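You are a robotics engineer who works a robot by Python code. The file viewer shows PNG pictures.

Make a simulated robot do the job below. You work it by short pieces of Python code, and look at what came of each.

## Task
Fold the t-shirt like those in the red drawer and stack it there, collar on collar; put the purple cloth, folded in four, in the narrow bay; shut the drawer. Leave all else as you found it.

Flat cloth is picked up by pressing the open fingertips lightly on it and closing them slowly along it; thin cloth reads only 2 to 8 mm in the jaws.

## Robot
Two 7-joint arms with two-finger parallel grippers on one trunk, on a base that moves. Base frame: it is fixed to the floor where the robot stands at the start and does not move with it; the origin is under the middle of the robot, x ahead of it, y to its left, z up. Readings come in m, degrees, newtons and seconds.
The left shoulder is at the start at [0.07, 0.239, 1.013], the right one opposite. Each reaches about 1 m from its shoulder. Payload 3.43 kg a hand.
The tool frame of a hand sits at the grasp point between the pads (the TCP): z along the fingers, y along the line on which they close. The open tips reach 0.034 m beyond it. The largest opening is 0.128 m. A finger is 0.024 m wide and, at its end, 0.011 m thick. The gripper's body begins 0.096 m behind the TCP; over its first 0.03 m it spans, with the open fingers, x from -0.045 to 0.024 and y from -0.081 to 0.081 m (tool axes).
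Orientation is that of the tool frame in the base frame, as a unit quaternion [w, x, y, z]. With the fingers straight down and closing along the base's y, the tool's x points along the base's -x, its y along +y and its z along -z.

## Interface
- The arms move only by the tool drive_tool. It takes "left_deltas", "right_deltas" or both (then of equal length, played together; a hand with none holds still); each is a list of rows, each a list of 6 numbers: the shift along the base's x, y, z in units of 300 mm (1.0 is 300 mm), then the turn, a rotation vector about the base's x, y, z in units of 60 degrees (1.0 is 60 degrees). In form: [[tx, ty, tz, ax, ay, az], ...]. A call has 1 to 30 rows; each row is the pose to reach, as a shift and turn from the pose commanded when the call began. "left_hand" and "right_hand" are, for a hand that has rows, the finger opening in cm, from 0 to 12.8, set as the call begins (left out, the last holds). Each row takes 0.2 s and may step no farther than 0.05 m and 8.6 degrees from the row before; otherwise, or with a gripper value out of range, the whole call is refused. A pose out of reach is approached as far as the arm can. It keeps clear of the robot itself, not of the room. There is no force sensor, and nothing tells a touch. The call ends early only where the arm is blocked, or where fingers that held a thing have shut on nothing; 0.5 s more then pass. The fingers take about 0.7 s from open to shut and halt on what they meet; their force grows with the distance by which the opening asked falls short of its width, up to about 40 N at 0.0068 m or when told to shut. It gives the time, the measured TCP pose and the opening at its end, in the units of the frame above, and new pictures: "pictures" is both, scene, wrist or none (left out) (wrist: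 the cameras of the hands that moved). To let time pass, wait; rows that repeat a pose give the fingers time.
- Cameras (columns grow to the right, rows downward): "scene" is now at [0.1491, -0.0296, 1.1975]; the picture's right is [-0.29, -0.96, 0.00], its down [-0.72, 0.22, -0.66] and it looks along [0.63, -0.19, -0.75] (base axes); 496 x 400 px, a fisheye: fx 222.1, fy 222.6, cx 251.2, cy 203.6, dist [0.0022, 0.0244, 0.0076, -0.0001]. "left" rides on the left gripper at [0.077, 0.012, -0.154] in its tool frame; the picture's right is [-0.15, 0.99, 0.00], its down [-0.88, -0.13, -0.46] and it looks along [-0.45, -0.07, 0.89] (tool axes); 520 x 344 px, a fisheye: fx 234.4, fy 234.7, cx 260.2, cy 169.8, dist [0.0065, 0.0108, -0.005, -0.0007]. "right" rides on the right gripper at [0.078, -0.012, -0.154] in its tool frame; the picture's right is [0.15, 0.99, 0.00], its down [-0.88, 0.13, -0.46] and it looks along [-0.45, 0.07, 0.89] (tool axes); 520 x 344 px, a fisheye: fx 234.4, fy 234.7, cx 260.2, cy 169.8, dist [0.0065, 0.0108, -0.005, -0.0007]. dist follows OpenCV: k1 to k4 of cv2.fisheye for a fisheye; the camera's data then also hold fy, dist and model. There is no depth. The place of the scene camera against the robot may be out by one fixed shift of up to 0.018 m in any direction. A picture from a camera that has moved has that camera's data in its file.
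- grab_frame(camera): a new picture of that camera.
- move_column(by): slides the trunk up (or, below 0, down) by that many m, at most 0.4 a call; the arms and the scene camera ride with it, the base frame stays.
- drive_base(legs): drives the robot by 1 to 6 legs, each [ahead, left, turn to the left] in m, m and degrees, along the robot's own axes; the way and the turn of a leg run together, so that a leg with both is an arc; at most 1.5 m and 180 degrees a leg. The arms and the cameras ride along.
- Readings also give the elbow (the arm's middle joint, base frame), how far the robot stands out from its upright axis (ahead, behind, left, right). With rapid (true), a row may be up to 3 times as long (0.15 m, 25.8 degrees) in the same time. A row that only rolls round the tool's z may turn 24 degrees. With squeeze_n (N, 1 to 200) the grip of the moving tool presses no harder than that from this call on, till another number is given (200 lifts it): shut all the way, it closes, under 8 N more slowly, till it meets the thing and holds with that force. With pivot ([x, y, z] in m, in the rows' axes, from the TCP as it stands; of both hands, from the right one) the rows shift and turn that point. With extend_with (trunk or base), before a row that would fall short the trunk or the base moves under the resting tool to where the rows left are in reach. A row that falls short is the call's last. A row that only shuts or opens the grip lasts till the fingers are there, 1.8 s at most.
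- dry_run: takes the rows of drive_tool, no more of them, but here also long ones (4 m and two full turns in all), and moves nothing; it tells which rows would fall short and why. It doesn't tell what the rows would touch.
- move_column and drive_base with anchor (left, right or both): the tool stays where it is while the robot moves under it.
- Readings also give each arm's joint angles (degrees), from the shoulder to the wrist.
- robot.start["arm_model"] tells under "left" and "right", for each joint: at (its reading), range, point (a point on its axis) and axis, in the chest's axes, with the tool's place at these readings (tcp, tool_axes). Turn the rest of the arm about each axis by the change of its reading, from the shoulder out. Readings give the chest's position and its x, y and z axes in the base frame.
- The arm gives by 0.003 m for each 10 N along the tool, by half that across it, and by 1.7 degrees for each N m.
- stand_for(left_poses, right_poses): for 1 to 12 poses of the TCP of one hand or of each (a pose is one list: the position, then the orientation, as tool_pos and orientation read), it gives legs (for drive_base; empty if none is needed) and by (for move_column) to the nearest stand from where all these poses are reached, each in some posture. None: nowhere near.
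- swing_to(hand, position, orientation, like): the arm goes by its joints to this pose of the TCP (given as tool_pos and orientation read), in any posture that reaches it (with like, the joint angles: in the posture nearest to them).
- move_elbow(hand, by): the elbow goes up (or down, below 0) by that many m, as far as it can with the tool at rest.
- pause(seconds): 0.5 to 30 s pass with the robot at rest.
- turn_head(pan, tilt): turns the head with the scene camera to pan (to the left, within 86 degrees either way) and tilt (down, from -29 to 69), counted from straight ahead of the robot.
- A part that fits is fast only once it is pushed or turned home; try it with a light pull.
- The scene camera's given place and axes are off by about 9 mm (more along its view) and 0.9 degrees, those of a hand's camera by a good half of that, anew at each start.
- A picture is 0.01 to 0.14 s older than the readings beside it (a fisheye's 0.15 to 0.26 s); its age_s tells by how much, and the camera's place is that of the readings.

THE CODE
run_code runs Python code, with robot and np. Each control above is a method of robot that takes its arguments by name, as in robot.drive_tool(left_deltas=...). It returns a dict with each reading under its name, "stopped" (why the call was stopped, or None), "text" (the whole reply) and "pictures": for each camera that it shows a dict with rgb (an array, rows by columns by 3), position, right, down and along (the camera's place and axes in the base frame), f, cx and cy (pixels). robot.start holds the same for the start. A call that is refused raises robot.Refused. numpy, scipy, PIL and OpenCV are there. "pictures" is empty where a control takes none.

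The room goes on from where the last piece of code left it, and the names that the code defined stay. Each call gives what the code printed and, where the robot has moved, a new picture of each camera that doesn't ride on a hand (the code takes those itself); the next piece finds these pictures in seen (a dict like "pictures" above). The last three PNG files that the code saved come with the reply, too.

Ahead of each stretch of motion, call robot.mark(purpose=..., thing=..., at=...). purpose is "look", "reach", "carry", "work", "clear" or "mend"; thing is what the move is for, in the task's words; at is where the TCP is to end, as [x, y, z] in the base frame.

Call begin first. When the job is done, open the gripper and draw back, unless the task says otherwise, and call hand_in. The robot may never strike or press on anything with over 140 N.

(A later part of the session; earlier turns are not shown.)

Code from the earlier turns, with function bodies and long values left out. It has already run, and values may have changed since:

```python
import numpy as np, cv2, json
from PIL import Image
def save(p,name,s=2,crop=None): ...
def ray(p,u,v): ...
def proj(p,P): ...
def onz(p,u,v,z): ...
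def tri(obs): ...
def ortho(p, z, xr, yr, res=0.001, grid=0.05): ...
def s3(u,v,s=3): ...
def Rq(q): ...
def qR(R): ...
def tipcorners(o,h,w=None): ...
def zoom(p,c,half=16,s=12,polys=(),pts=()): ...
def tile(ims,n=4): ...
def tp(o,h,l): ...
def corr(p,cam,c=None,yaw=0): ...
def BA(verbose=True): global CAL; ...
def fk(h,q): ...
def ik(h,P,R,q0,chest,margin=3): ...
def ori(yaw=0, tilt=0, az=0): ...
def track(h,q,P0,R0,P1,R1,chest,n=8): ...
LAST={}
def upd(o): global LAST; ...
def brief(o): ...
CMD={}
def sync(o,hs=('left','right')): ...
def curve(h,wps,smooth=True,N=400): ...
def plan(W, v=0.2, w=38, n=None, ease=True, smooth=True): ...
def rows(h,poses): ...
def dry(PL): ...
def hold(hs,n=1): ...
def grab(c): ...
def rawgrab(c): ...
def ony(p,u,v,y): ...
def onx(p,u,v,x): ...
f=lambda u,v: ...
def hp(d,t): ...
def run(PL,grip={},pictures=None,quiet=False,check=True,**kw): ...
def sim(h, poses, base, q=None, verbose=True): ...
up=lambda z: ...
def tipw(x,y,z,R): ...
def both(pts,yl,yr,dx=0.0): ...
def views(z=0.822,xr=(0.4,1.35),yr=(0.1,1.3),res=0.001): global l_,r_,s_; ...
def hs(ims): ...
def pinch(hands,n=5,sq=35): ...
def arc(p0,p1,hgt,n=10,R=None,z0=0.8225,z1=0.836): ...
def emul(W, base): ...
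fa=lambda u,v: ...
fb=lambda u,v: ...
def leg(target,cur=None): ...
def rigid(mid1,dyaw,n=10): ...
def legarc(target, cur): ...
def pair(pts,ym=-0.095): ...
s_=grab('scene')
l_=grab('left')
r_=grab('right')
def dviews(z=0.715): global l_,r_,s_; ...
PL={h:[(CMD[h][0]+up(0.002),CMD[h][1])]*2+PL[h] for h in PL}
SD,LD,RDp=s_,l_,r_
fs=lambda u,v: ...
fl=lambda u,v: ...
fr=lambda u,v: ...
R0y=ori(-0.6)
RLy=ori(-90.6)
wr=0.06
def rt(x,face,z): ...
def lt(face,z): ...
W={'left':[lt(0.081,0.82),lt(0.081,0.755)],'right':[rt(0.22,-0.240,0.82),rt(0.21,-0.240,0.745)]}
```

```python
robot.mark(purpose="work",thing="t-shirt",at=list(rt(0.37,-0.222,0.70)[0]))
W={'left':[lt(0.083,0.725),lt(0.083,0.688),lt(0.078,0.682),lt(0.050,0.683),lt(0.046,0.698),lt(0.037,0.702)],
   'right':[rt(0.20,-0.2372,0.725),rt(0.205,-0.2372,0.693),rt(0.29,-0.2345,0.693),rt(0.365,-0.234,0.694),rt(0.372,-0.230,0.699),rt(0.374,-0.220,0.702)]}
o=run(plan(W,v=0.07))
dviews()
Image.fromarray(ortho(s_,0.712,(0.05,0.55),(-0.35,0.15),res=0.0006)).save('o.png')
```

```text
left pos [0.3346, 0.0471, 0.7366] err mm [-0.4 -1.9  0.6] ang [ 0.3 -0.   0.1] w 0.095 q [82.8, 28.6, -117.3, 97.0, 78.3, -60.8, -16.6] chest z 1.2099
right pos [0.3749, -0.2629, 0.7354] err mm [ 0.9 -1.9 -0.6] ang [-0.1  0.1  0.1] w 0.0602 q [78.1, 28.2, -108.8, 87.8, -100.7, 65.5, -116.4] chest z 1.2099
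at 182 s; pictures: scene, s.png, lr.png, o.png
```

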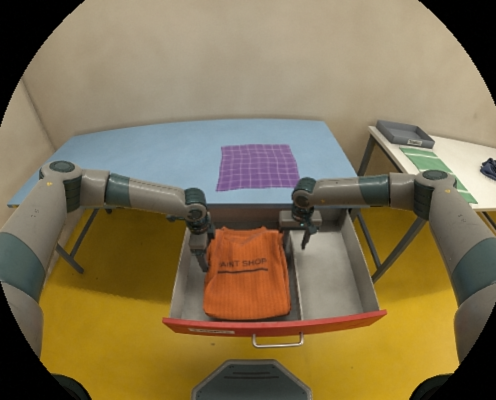

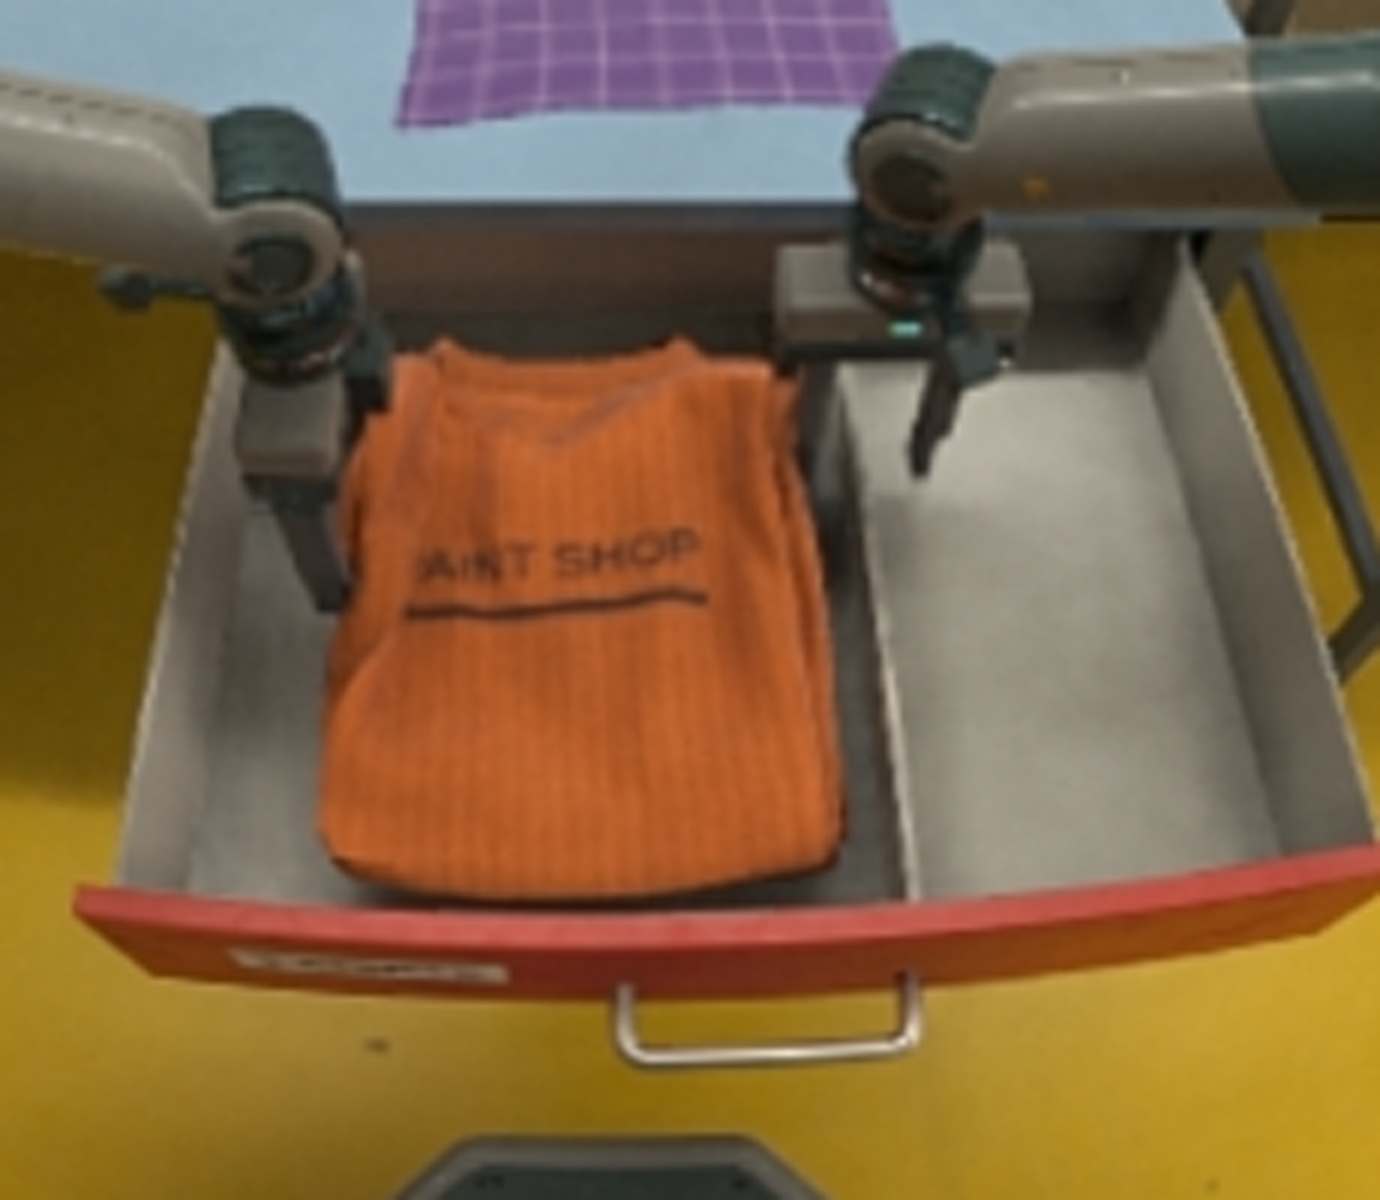

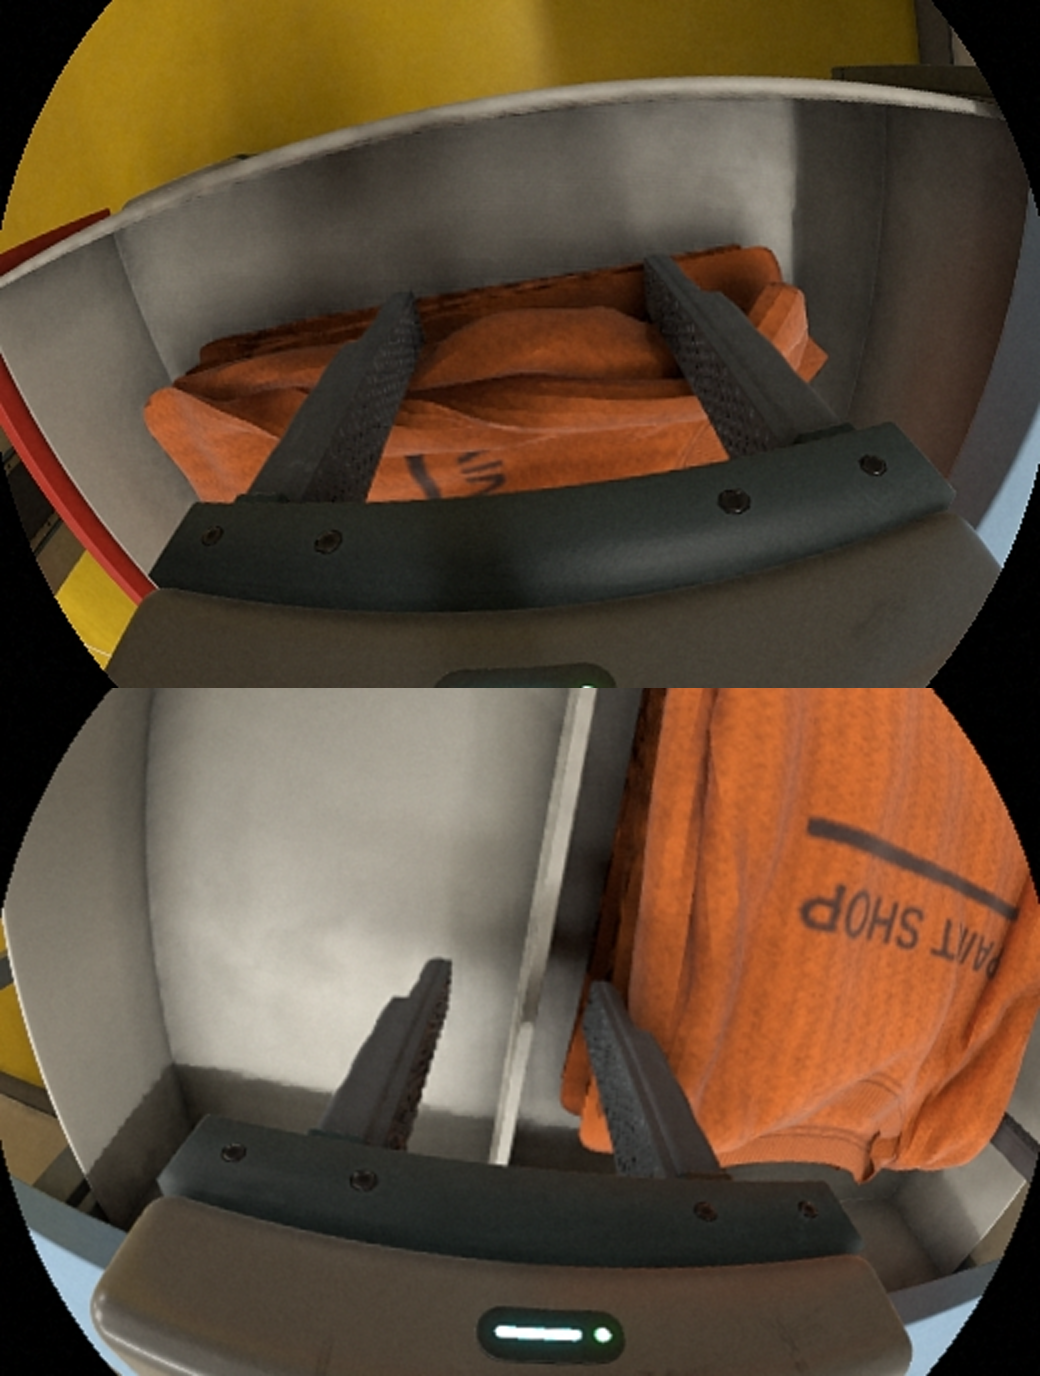

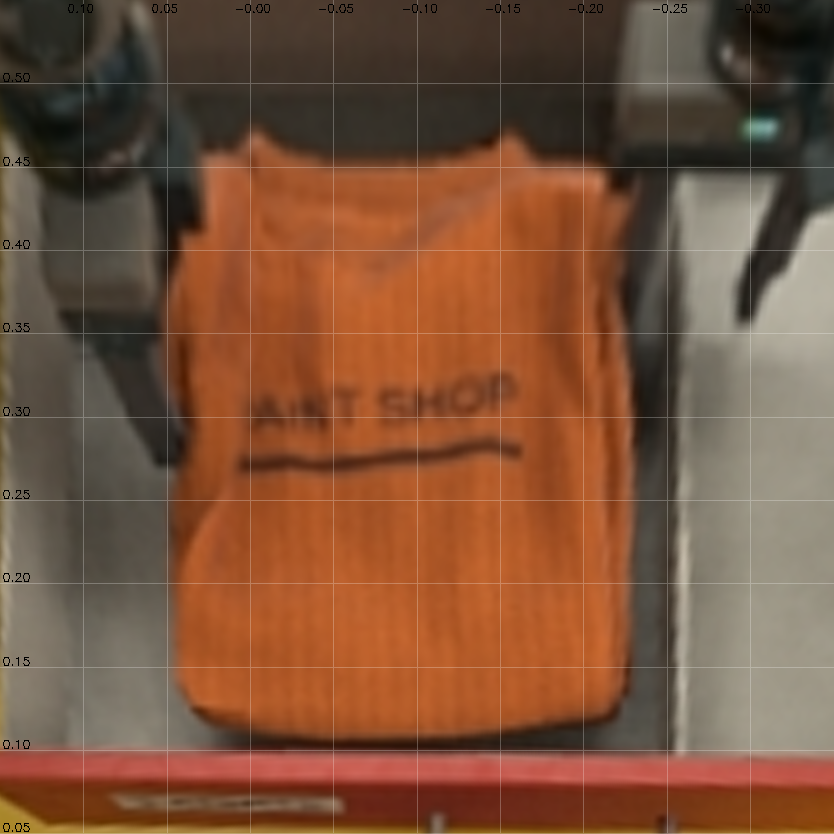

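```python
robot.mark(purpose="clear",thing="t-shirt",at=[0.40,0.0,0.96])
W={'left':[lt(0.058,0.706),lt(0.07,0.735),lt(0.07,0.81),(np.array([0.37,0.06,0.96]),ori(-90))],
   'right':[rt(0.374,-0.236,0.706),rt(0.374,-0.238,0.735),rt(0.372,-0.25,0.81),(np.array([0.37,-0.29,0.96]),ori(-90))]}
o=run(plan(W,v=0.13))
dviews()
Image.fromarray(hs([ortho(l_,0.715,(0.05,0.55),(-0.3,0.12),res=0.0006),ortho(s_,0.715,(0.05,0.55),(-0.3,0.12),res=0.0006)])).save('o.png')
```

```text
left pos [0.3691, 0.0584, 0.96] err mm [-0.9 -1.6  0. ] ang [ 0.2  0.1 -0.2] w 0.095 q [102.0, 33.2, -109.1, 101.4, 97.4, -76.0, -23.8] chest z 1.2088
right pos [0.3709, -0.2922, 0.9593] err mm [ 0.9 -2.2 -0.7] ang [ 0.1 -0.1  0.2] w 0.0604 q [97.1, 36.6, -102.1, 100.9, -86.1, 81.0, -27.5] chest z 1.2088
at 186 s; pictures: scene, s.png, lr.png, o.png
```

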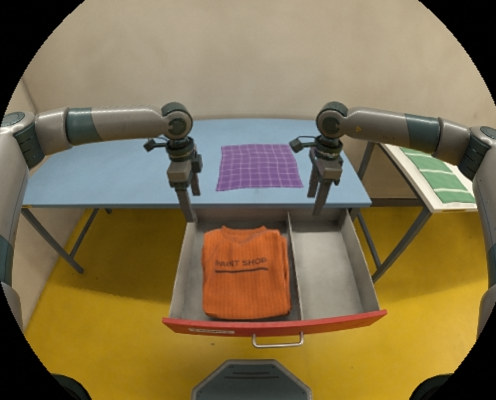

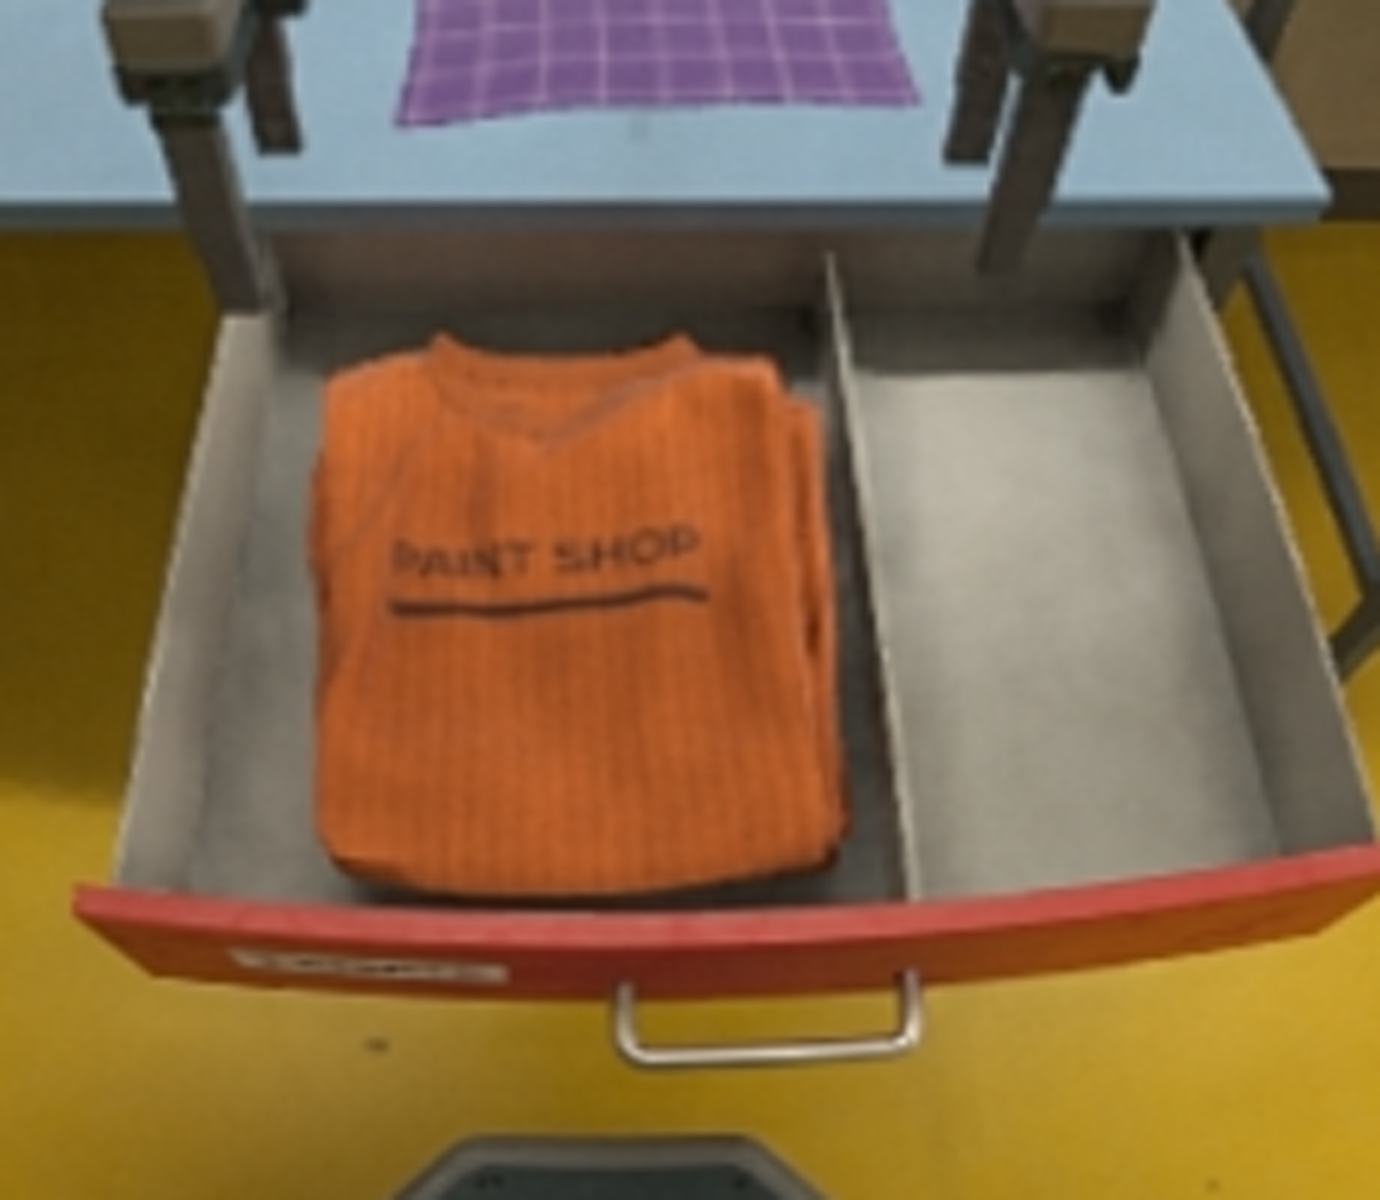

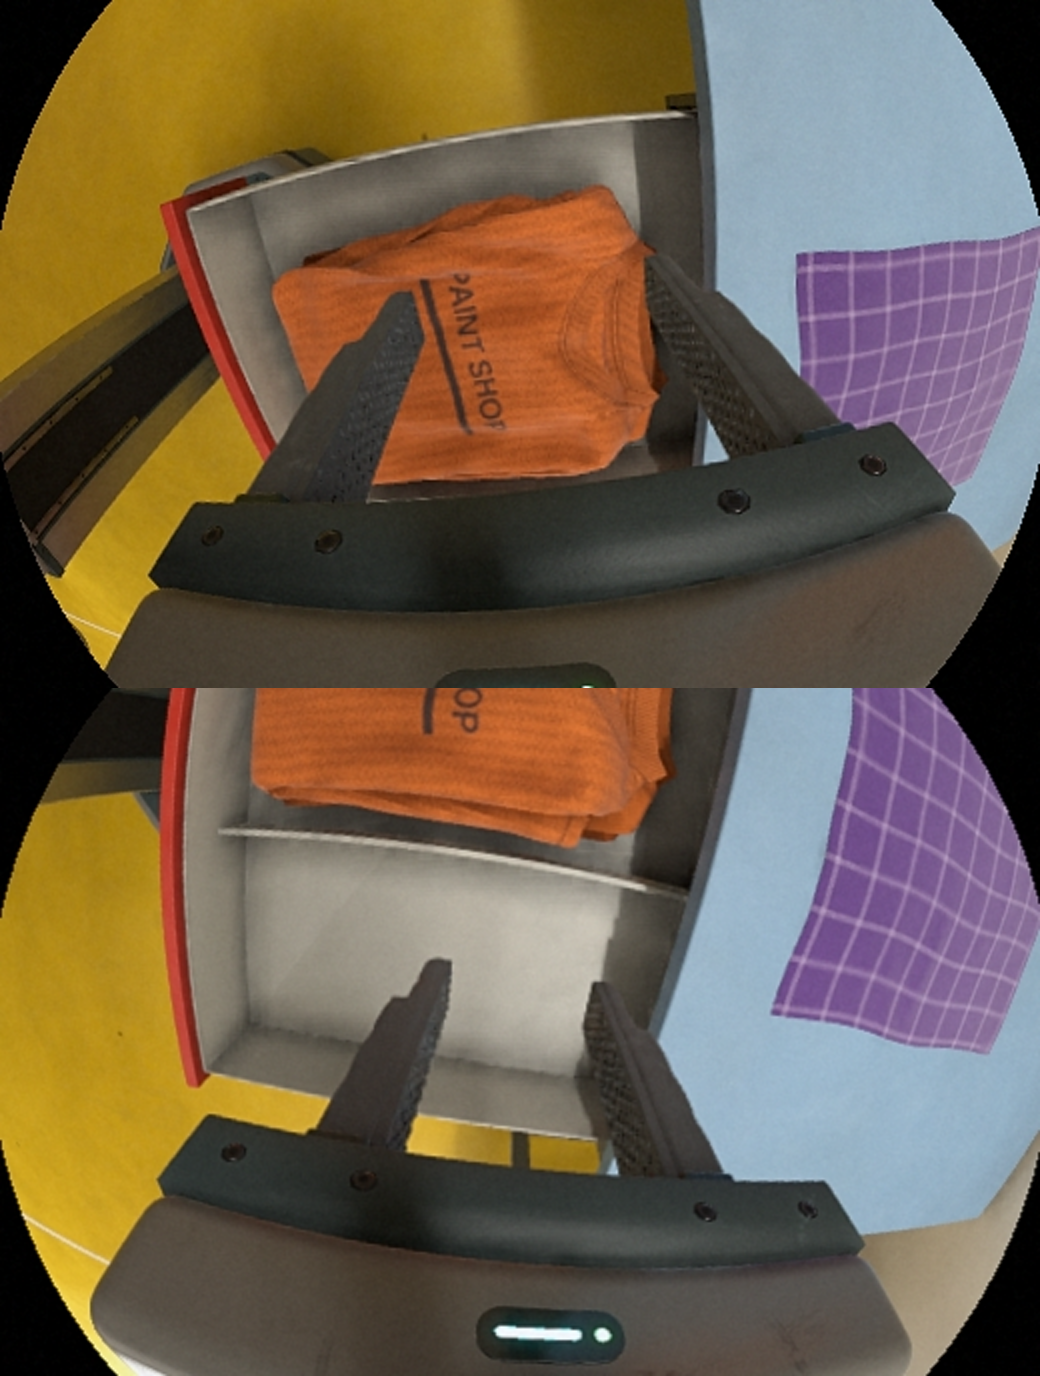

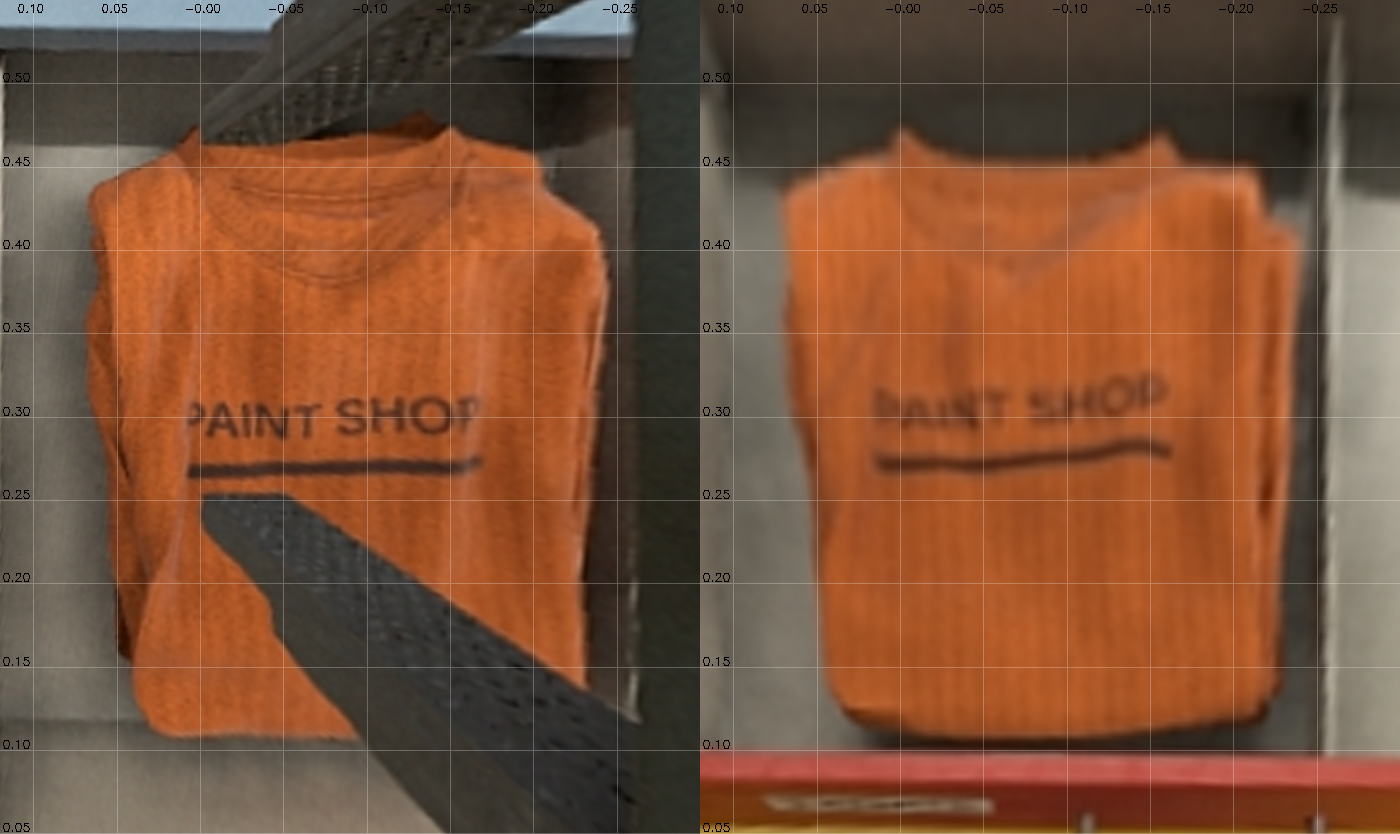

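```python
def hz(obs):
    A=np.zeros((2,2));b=np.zeros(2)
    for p,u,v in obs:
        o_,d=ray(p,u,v); d=d[:2]/np.linalg.norm(d[:2]); M=np.eye(2)-np.outer(d,d); A+=M;b+=M@o_[:2]
    return np.linalg.solve(A,b)
print('column stripe',hz([(LD,*fl(100,397)),(RDp,*fr(100,748))]),'base',LAST['robot x, y, heading'])
print('chest low corner',onx(l_,*fl(60,575),-0.242+0.02))
Image.fromarray(ortho(s_,0.821,(0.45,1.0),(-0.45,0.15),res=0.0006)).save('o.png')
C=[-0.07,-0.145,-0.6]
RY=ori(-90.6)
Wc={'left':[(np.array([0.728,0.0,0.9]),RY),(np.array([0.728,0.0,0.854]),RY),(np.array([0.715,0.0,1.04]),RY),(np.array([0.54,0.0,0.86]),RY),(np.array([0.555,-0.145,0.92]),ori(-0.6)),(np.array([0.555,-0.145,0.856]),ori(-0.6)),(np.array([0.555,-0.145,1.04]),ori(-0.6))],
    'right':[(np.array([0.736,-0.295,0.9]),RY),(np.array([0.736,-0.295,0.854]),RY),(np.array([0.715,-0.295,1.04]),RY),(np.array([0.54,-0.295,0.86]),RY),(np.array([0.69,-0.145,0.92]),ori(-180.6)),(np.array([0.69,-0.145,0.856]),ori(-180.6)),(np.array([0.69,-0.145,1.04]),ori(-180.6))]}
dry(plan(emul(Wc,C)))
```

```text
column stripe [-0.30086272 -0.09500085] base [-0.2421, -0.0943, -0.6]
chest low corner [-0.222      -0.17364494  0.95063844]
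DRY 37 every row is in reach
at 186 s; pictures: scene, o.png
```

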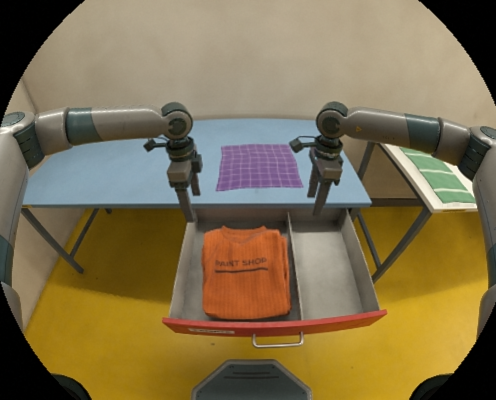

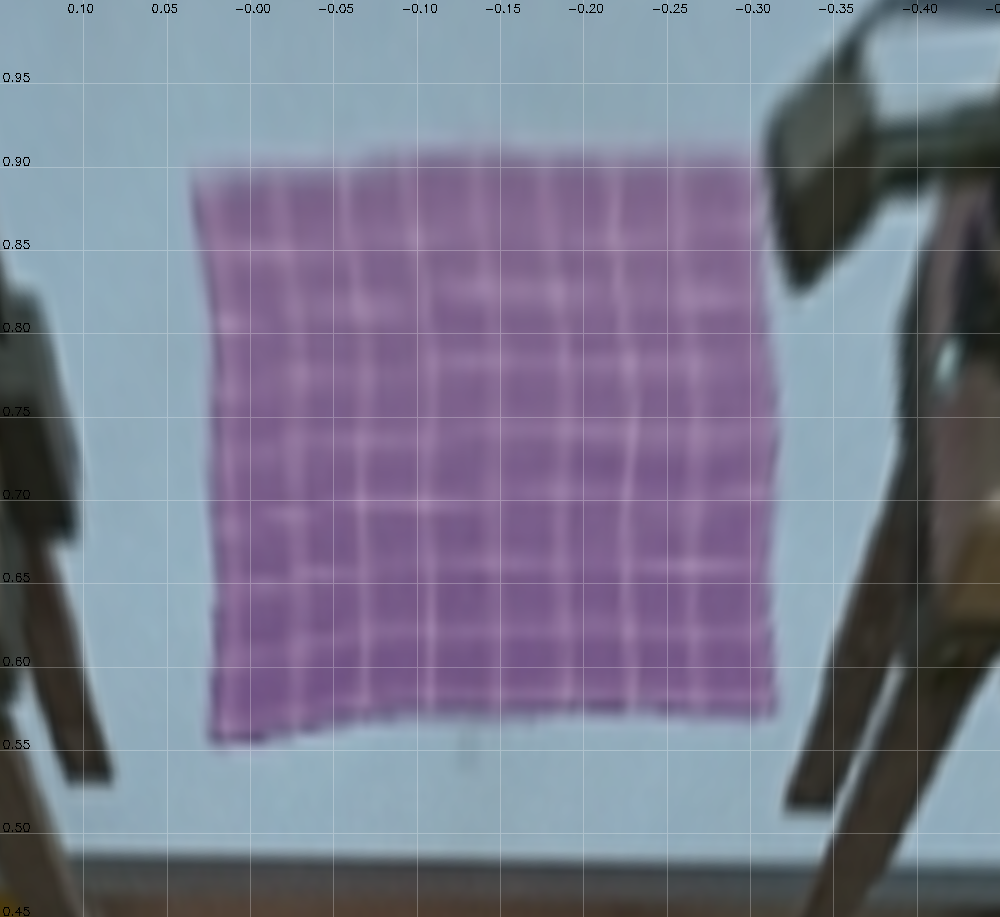

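```python
C=[-0.04,-0.145,-0.6]
cL=np.array([0.728,0.003,0.8545]); cR=np.array([0.740,-0.296,0.8545])
robot.mark(purpose="reach",thing="purple cloth",at=list(cL))
o=upd(robot.drive_base(legs=[legarc(C,LAST['robot x, y, heading'])])); sync(o); brief(o)
RC=ori(-88)
o=run(plan({'left':[(cL+[-0.03,0,0.07],RC),(cL+up(0.035),RC)],'right':[(cR+[-0.03,0,0.07],RC),(cR+up(0.035),RC)]}),grip={'left':4.0,'right':4.0})
views(z=0.821,xr=(0.45,1.0),yr=(-0.45,0.15),res=0.0006)
Image.fromarray(hs([ortho(l_,0.821,(0.53,0.93),(-0.16,0.08),res=0.0004),ortho(r_,0.821,(0.53,0.93),(-0.37,-0.13),res=0.0004)])).save('o.png')
```

```text
t 189.0 stopped None base [-0.04, -0.1523, -0.9] chest [-0.0332, -0.1503, 1.2088]
  left [0.5732, 0.0063, 0.9604] [-0.001, 0.708, 0.706, 0.0] w 0.095 [102.0, 33.2, -109.1, 101.3, 97.4, -76.0, -23.8]
  right [0.574, -0.3441, 0.9597] [0.0, 0.706, 0.708, 0.001] w 0.0604 [97.2, 36.7, -102.1, 101.0, -86.1, 81.0, -27.4]
left pos [0.7285, 0.003, 0.8892] err mm [ 0.5  0.  -0.3] ang [ 0.   0.  -0.1] w 0.0398 q [90.6, 18.7, -106.5, 59.6, 98.8, -76.1, -47.6] chest z 1.2087
right pos [0.7397, -0.2957, 0.8892] err mm [-0.3  0.3 -0.3] ang [ 0.2  0.1 -0.2] w 0.0403 q [87.6, 14.4, -100.3, 52.6, -85.2, 79.6, -54.6] chest z 1.2087
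at 191 s; pictures: scene, o2.png, lr.png, o.png
```

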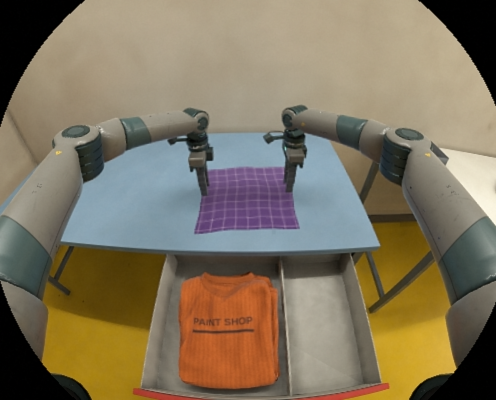

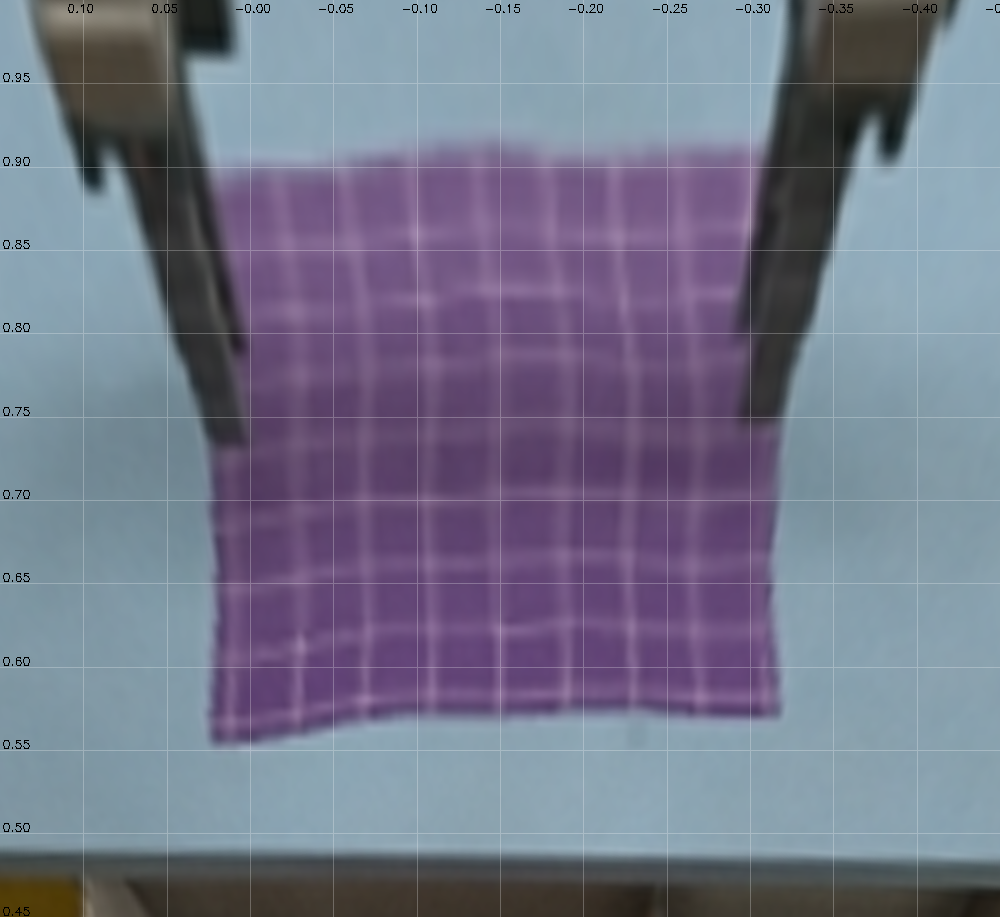

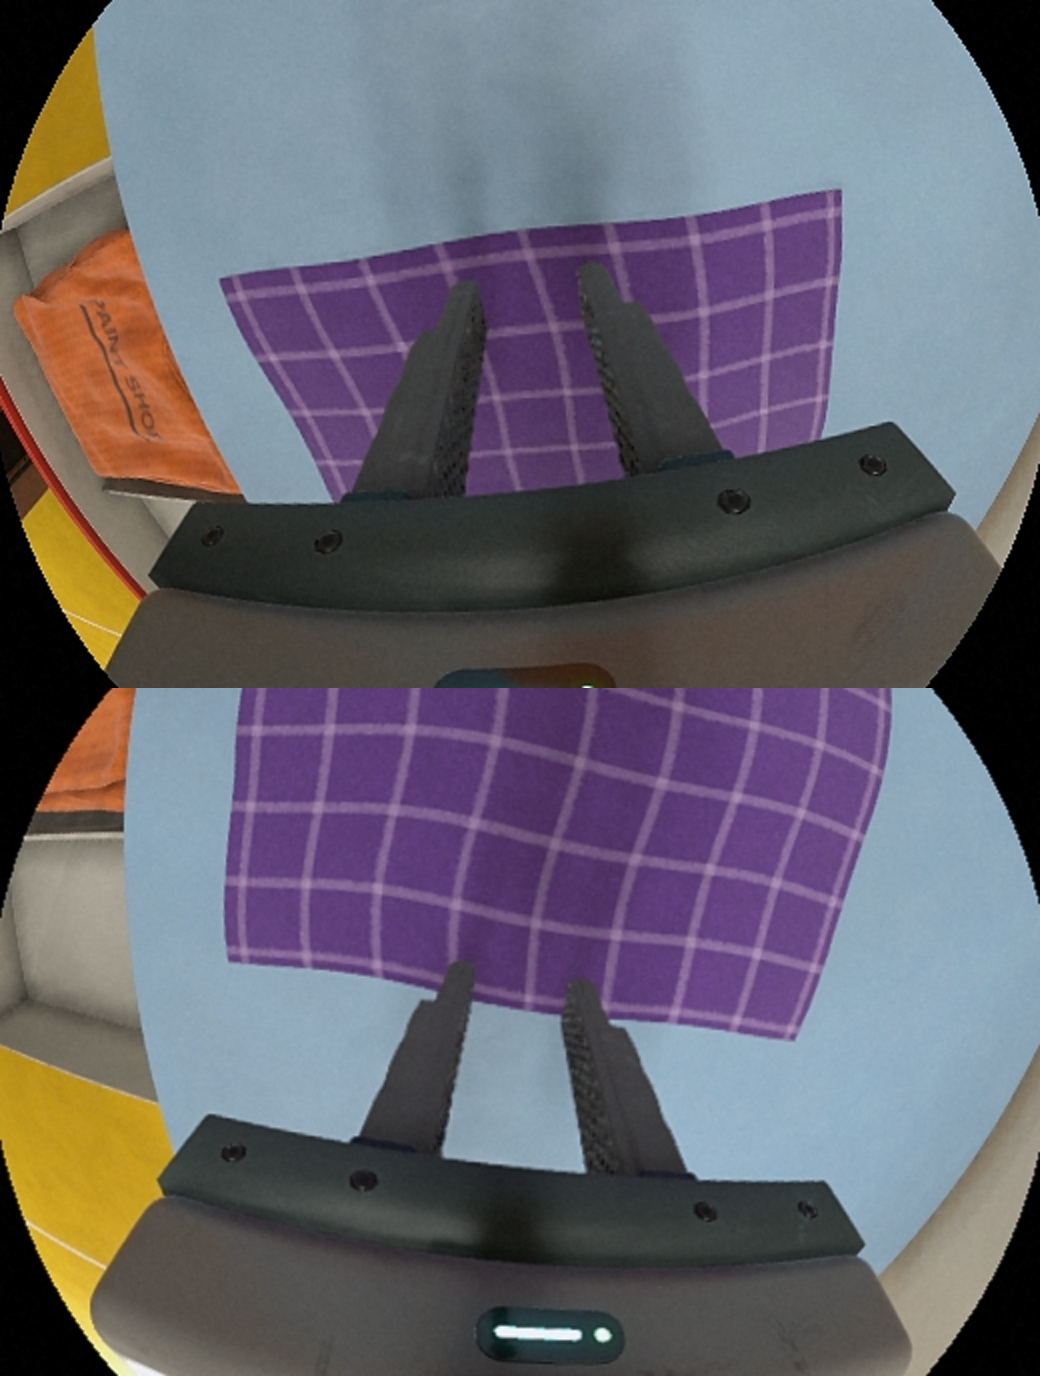

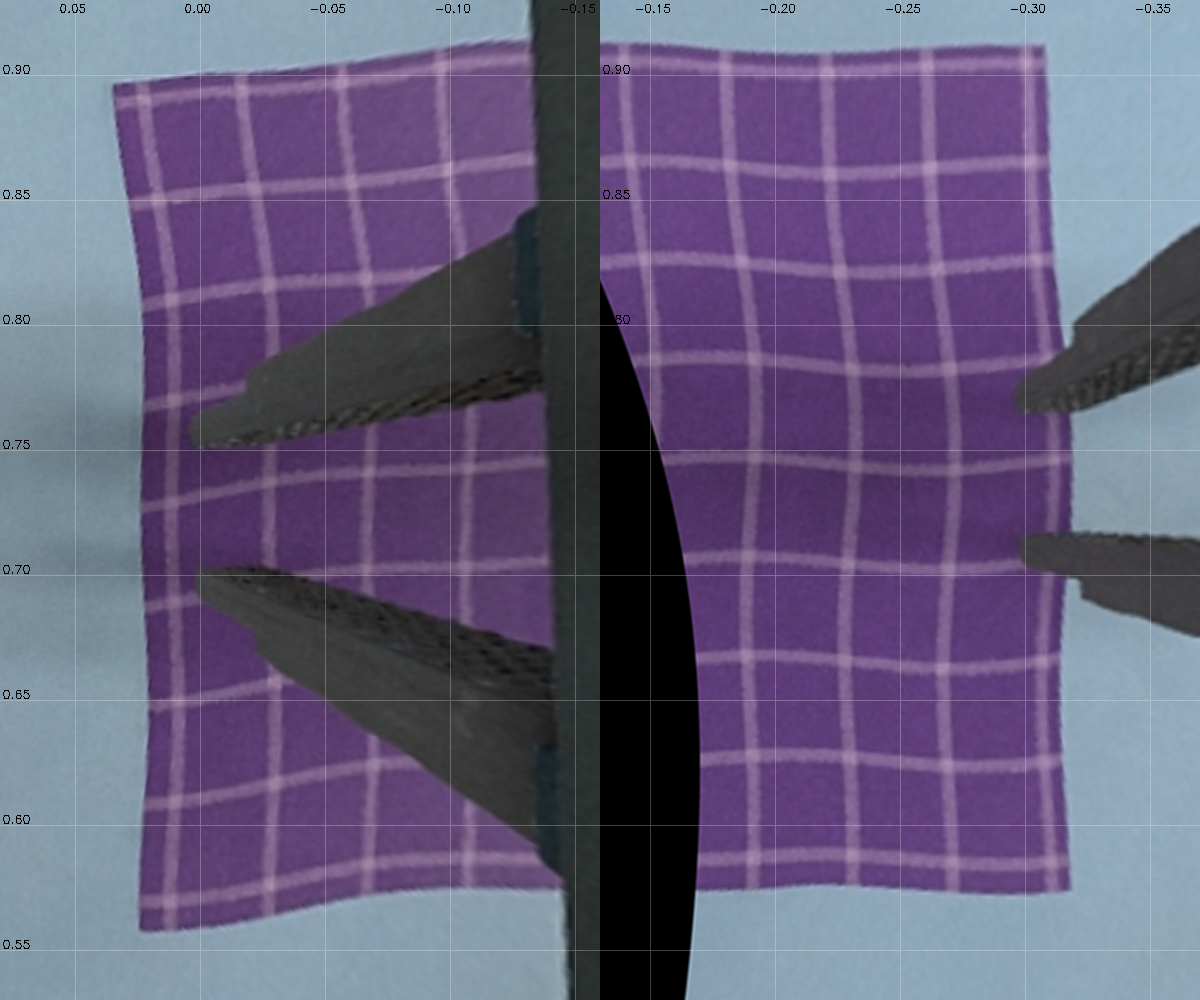

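```python
cL=np.array([0.7290,0.003,0.8532]); cR=np.array([0.7428,-0.297,0.8532])
o=run(plan({'left':[(cL,RC)],'right':[(cR,RC)]},v=0.06))
robot.mark(purpose="work",thing="purple cloth",at=list(cL))
o=run(hold(['left','right'],6),grip={'left':0,'right':0},squeeze_n=7,check=False)
o=run(hold(['left','right'],2),grip={'left':0,'right':0},squeeze_n=38,check=False)
views(z=0.821,xr=(0.45,1.0),yr=(-0.45,0.15),res=0.0006)
```

```text
left pos [0.7294, 0.0033, 0.8553] err mm [0.4 0.3 2.1] ang [ 0.  -0.2 -0.1] w 0.0398 q [88.2, 17.6, -107.9, 57.3, 98.5, -73.4, -48.7] chest z 1.2079
right pos [0.7435, -0.2968, 0.8553] err mm [0.7 0.2 2.1] ang [ 0.2  0.  -0.2] w 0.0403 q [84.8, 12.9, -100.7, 48.7, -86.0, 77.5, -56.6] chest z 1.2079
left pos [0.7295, 0.0024, 0.8553] err mm [ 0.5 -0.6  2.1] ang [ 0.2  0.  -0.1] w 0.002 q [88.2, 17.5, -107.8, 57.1, 98.4, -73.6, -48.7] chest z 1.2078
right pos [0.7438, -0.2968, 0.8553] err mm [1.  0.2 2.1] ang [ 0.2 -0.2 -0.2] w 0.0022 q [84.8, 13.0, -100.6, 48.9, -86.1, 77.3, -56.6] chest z 1.2078
left pos [0.7295, 0.0024, 0.8553] err mm [ 0.5 -0.6  2.1] ang [ 0.2  0.  -0.1] w 0.002 q [88.2, 17.5, -107.8, 57.1, 98.4, -73.6, -48.7] chest z 1.2078
right pos [0.7438, -0.2968, 0.8553] err mm [1.  0.2 2.1] ang [ 0.1 -0.2 -0.2] w 0.0019 q [84.9, 13.0, -100.7, 49.0, -86.2, 77.3, -56.5] chest z 1.2078
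at 197 s; pictures: scene, s.png, o2.png, lr.png
```

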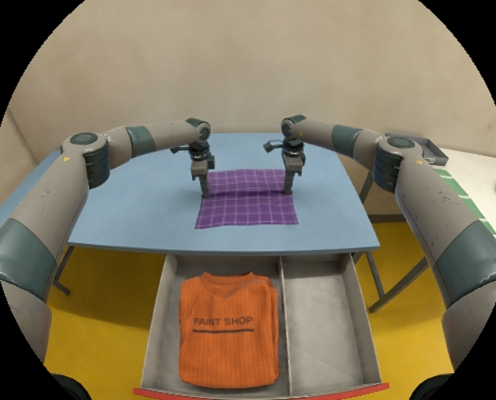

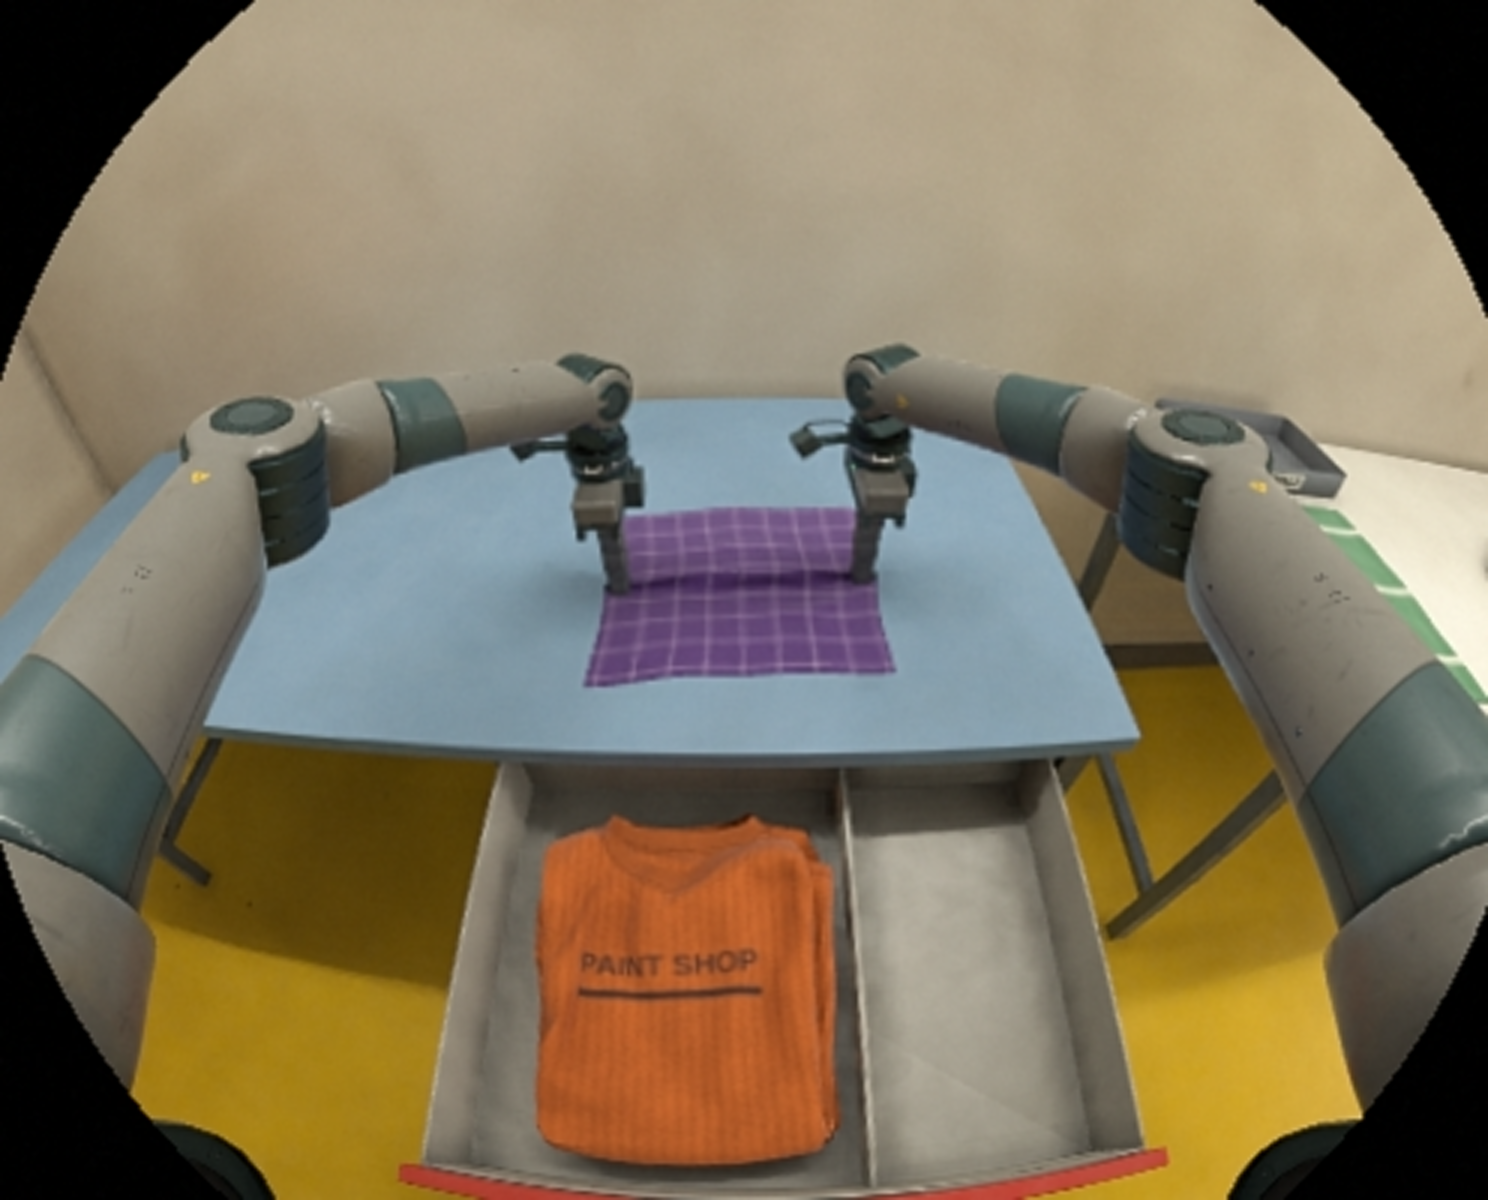

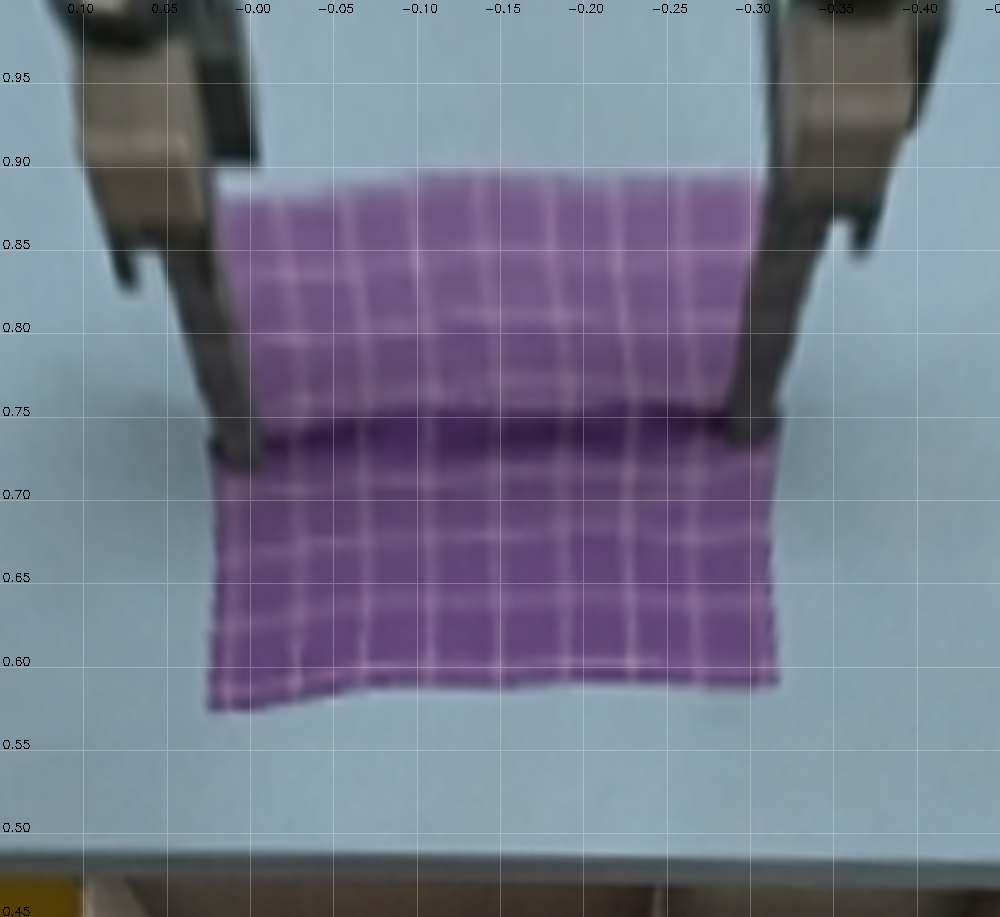

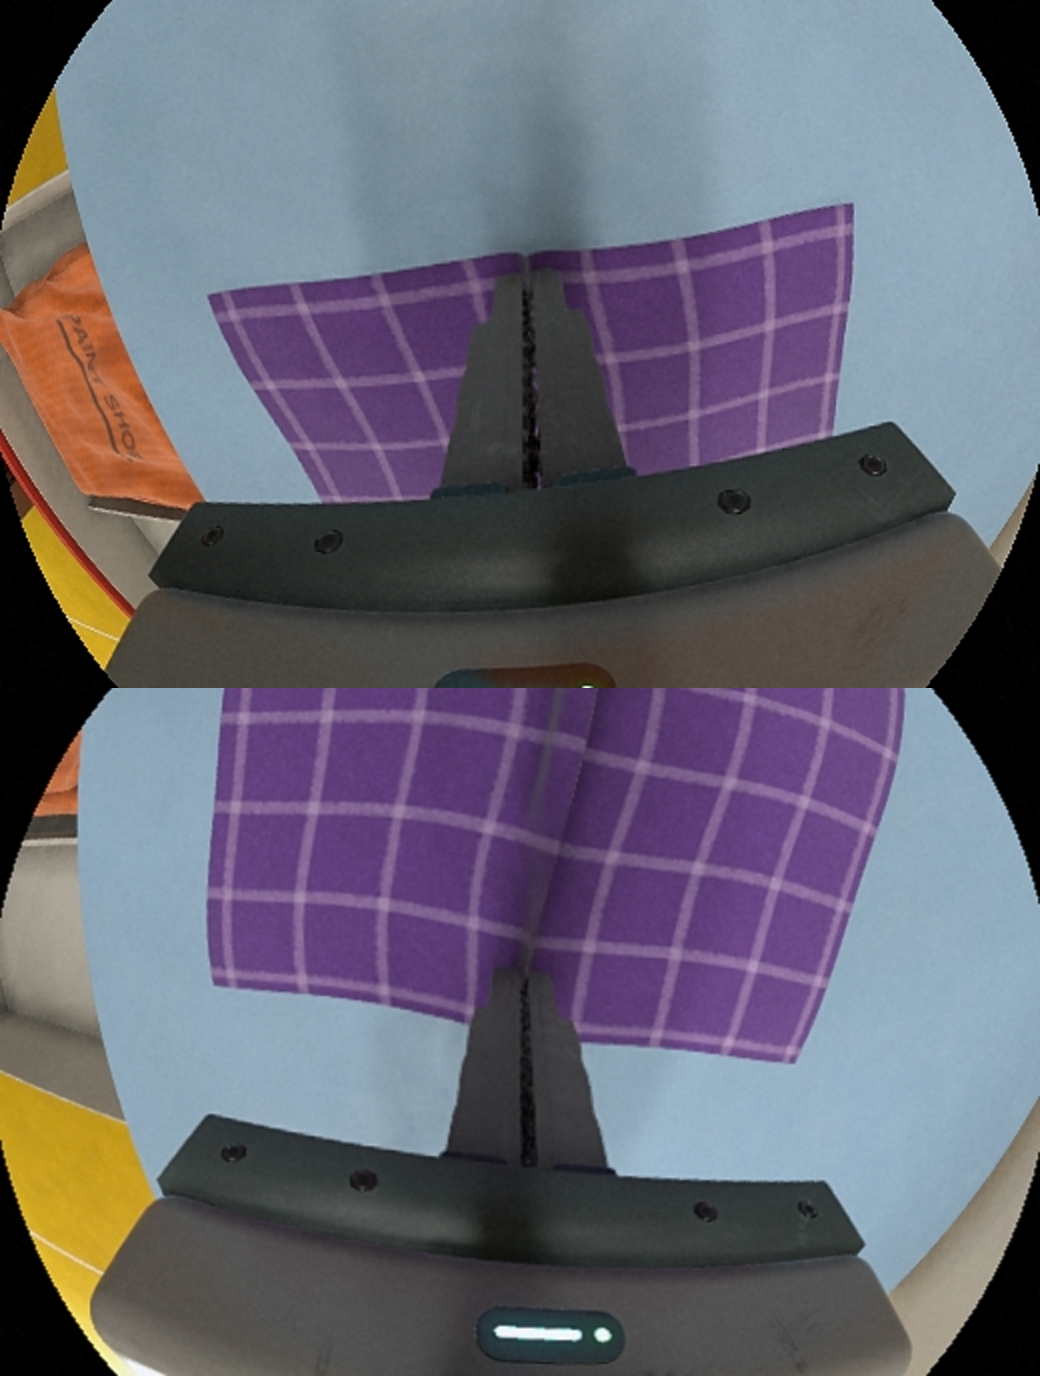

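```python
spc=np.linalg.norm(cL-cR)
def cpair(pts,ym=-0.147):
    W={'left':[],'right':[]}
    for x,z,a in pts:
        R=ori(-90+a); d=np.array([-np.sin(np.radians(a)),np.cos(np.radians(a))])*spc/2
        W['left'].append(tipw(x+d[0],ym+d[1],z,R)); W['right'].append(tipw(x-d[0],ym-d[1],z,R))
    return W
robot.mark(purpose="work",thing="purple cloth",at=[0.545,0.003,0.862])
o=run(plan(cpair([(0.736,0.92,2.4),(0.734,0.992,1.5)]),v=0.11))
sA=grab('scene'); lA=grab('left')
save(sA,'a.png',5,crop=(160,110,340,260)); save(lA,'b.png',3,crop=(130,20,390,270))
```

```text
left pos [0.7311, 0.0033, 1.0252] err mm [ 1.   0.2 -0.8] ang [-0.1  0.2  0.1] w 0.002 q [101.1, 19.0, -104.5, 59.6, 104.5, -85.9, -48.9] chest z 1.2085
right pos [0.7388, -0.2969, 1.0259] err mm [ 0.9  0.2 -0.1] ang [ 0.2  0.  -0. ] w 0.0019 q [98.0, 15.4, -98.1, 54.4, -80.3, 89.3, -53.6] chest z 1.2085
at 200 s; pictures: scene, a.png, b.png
```

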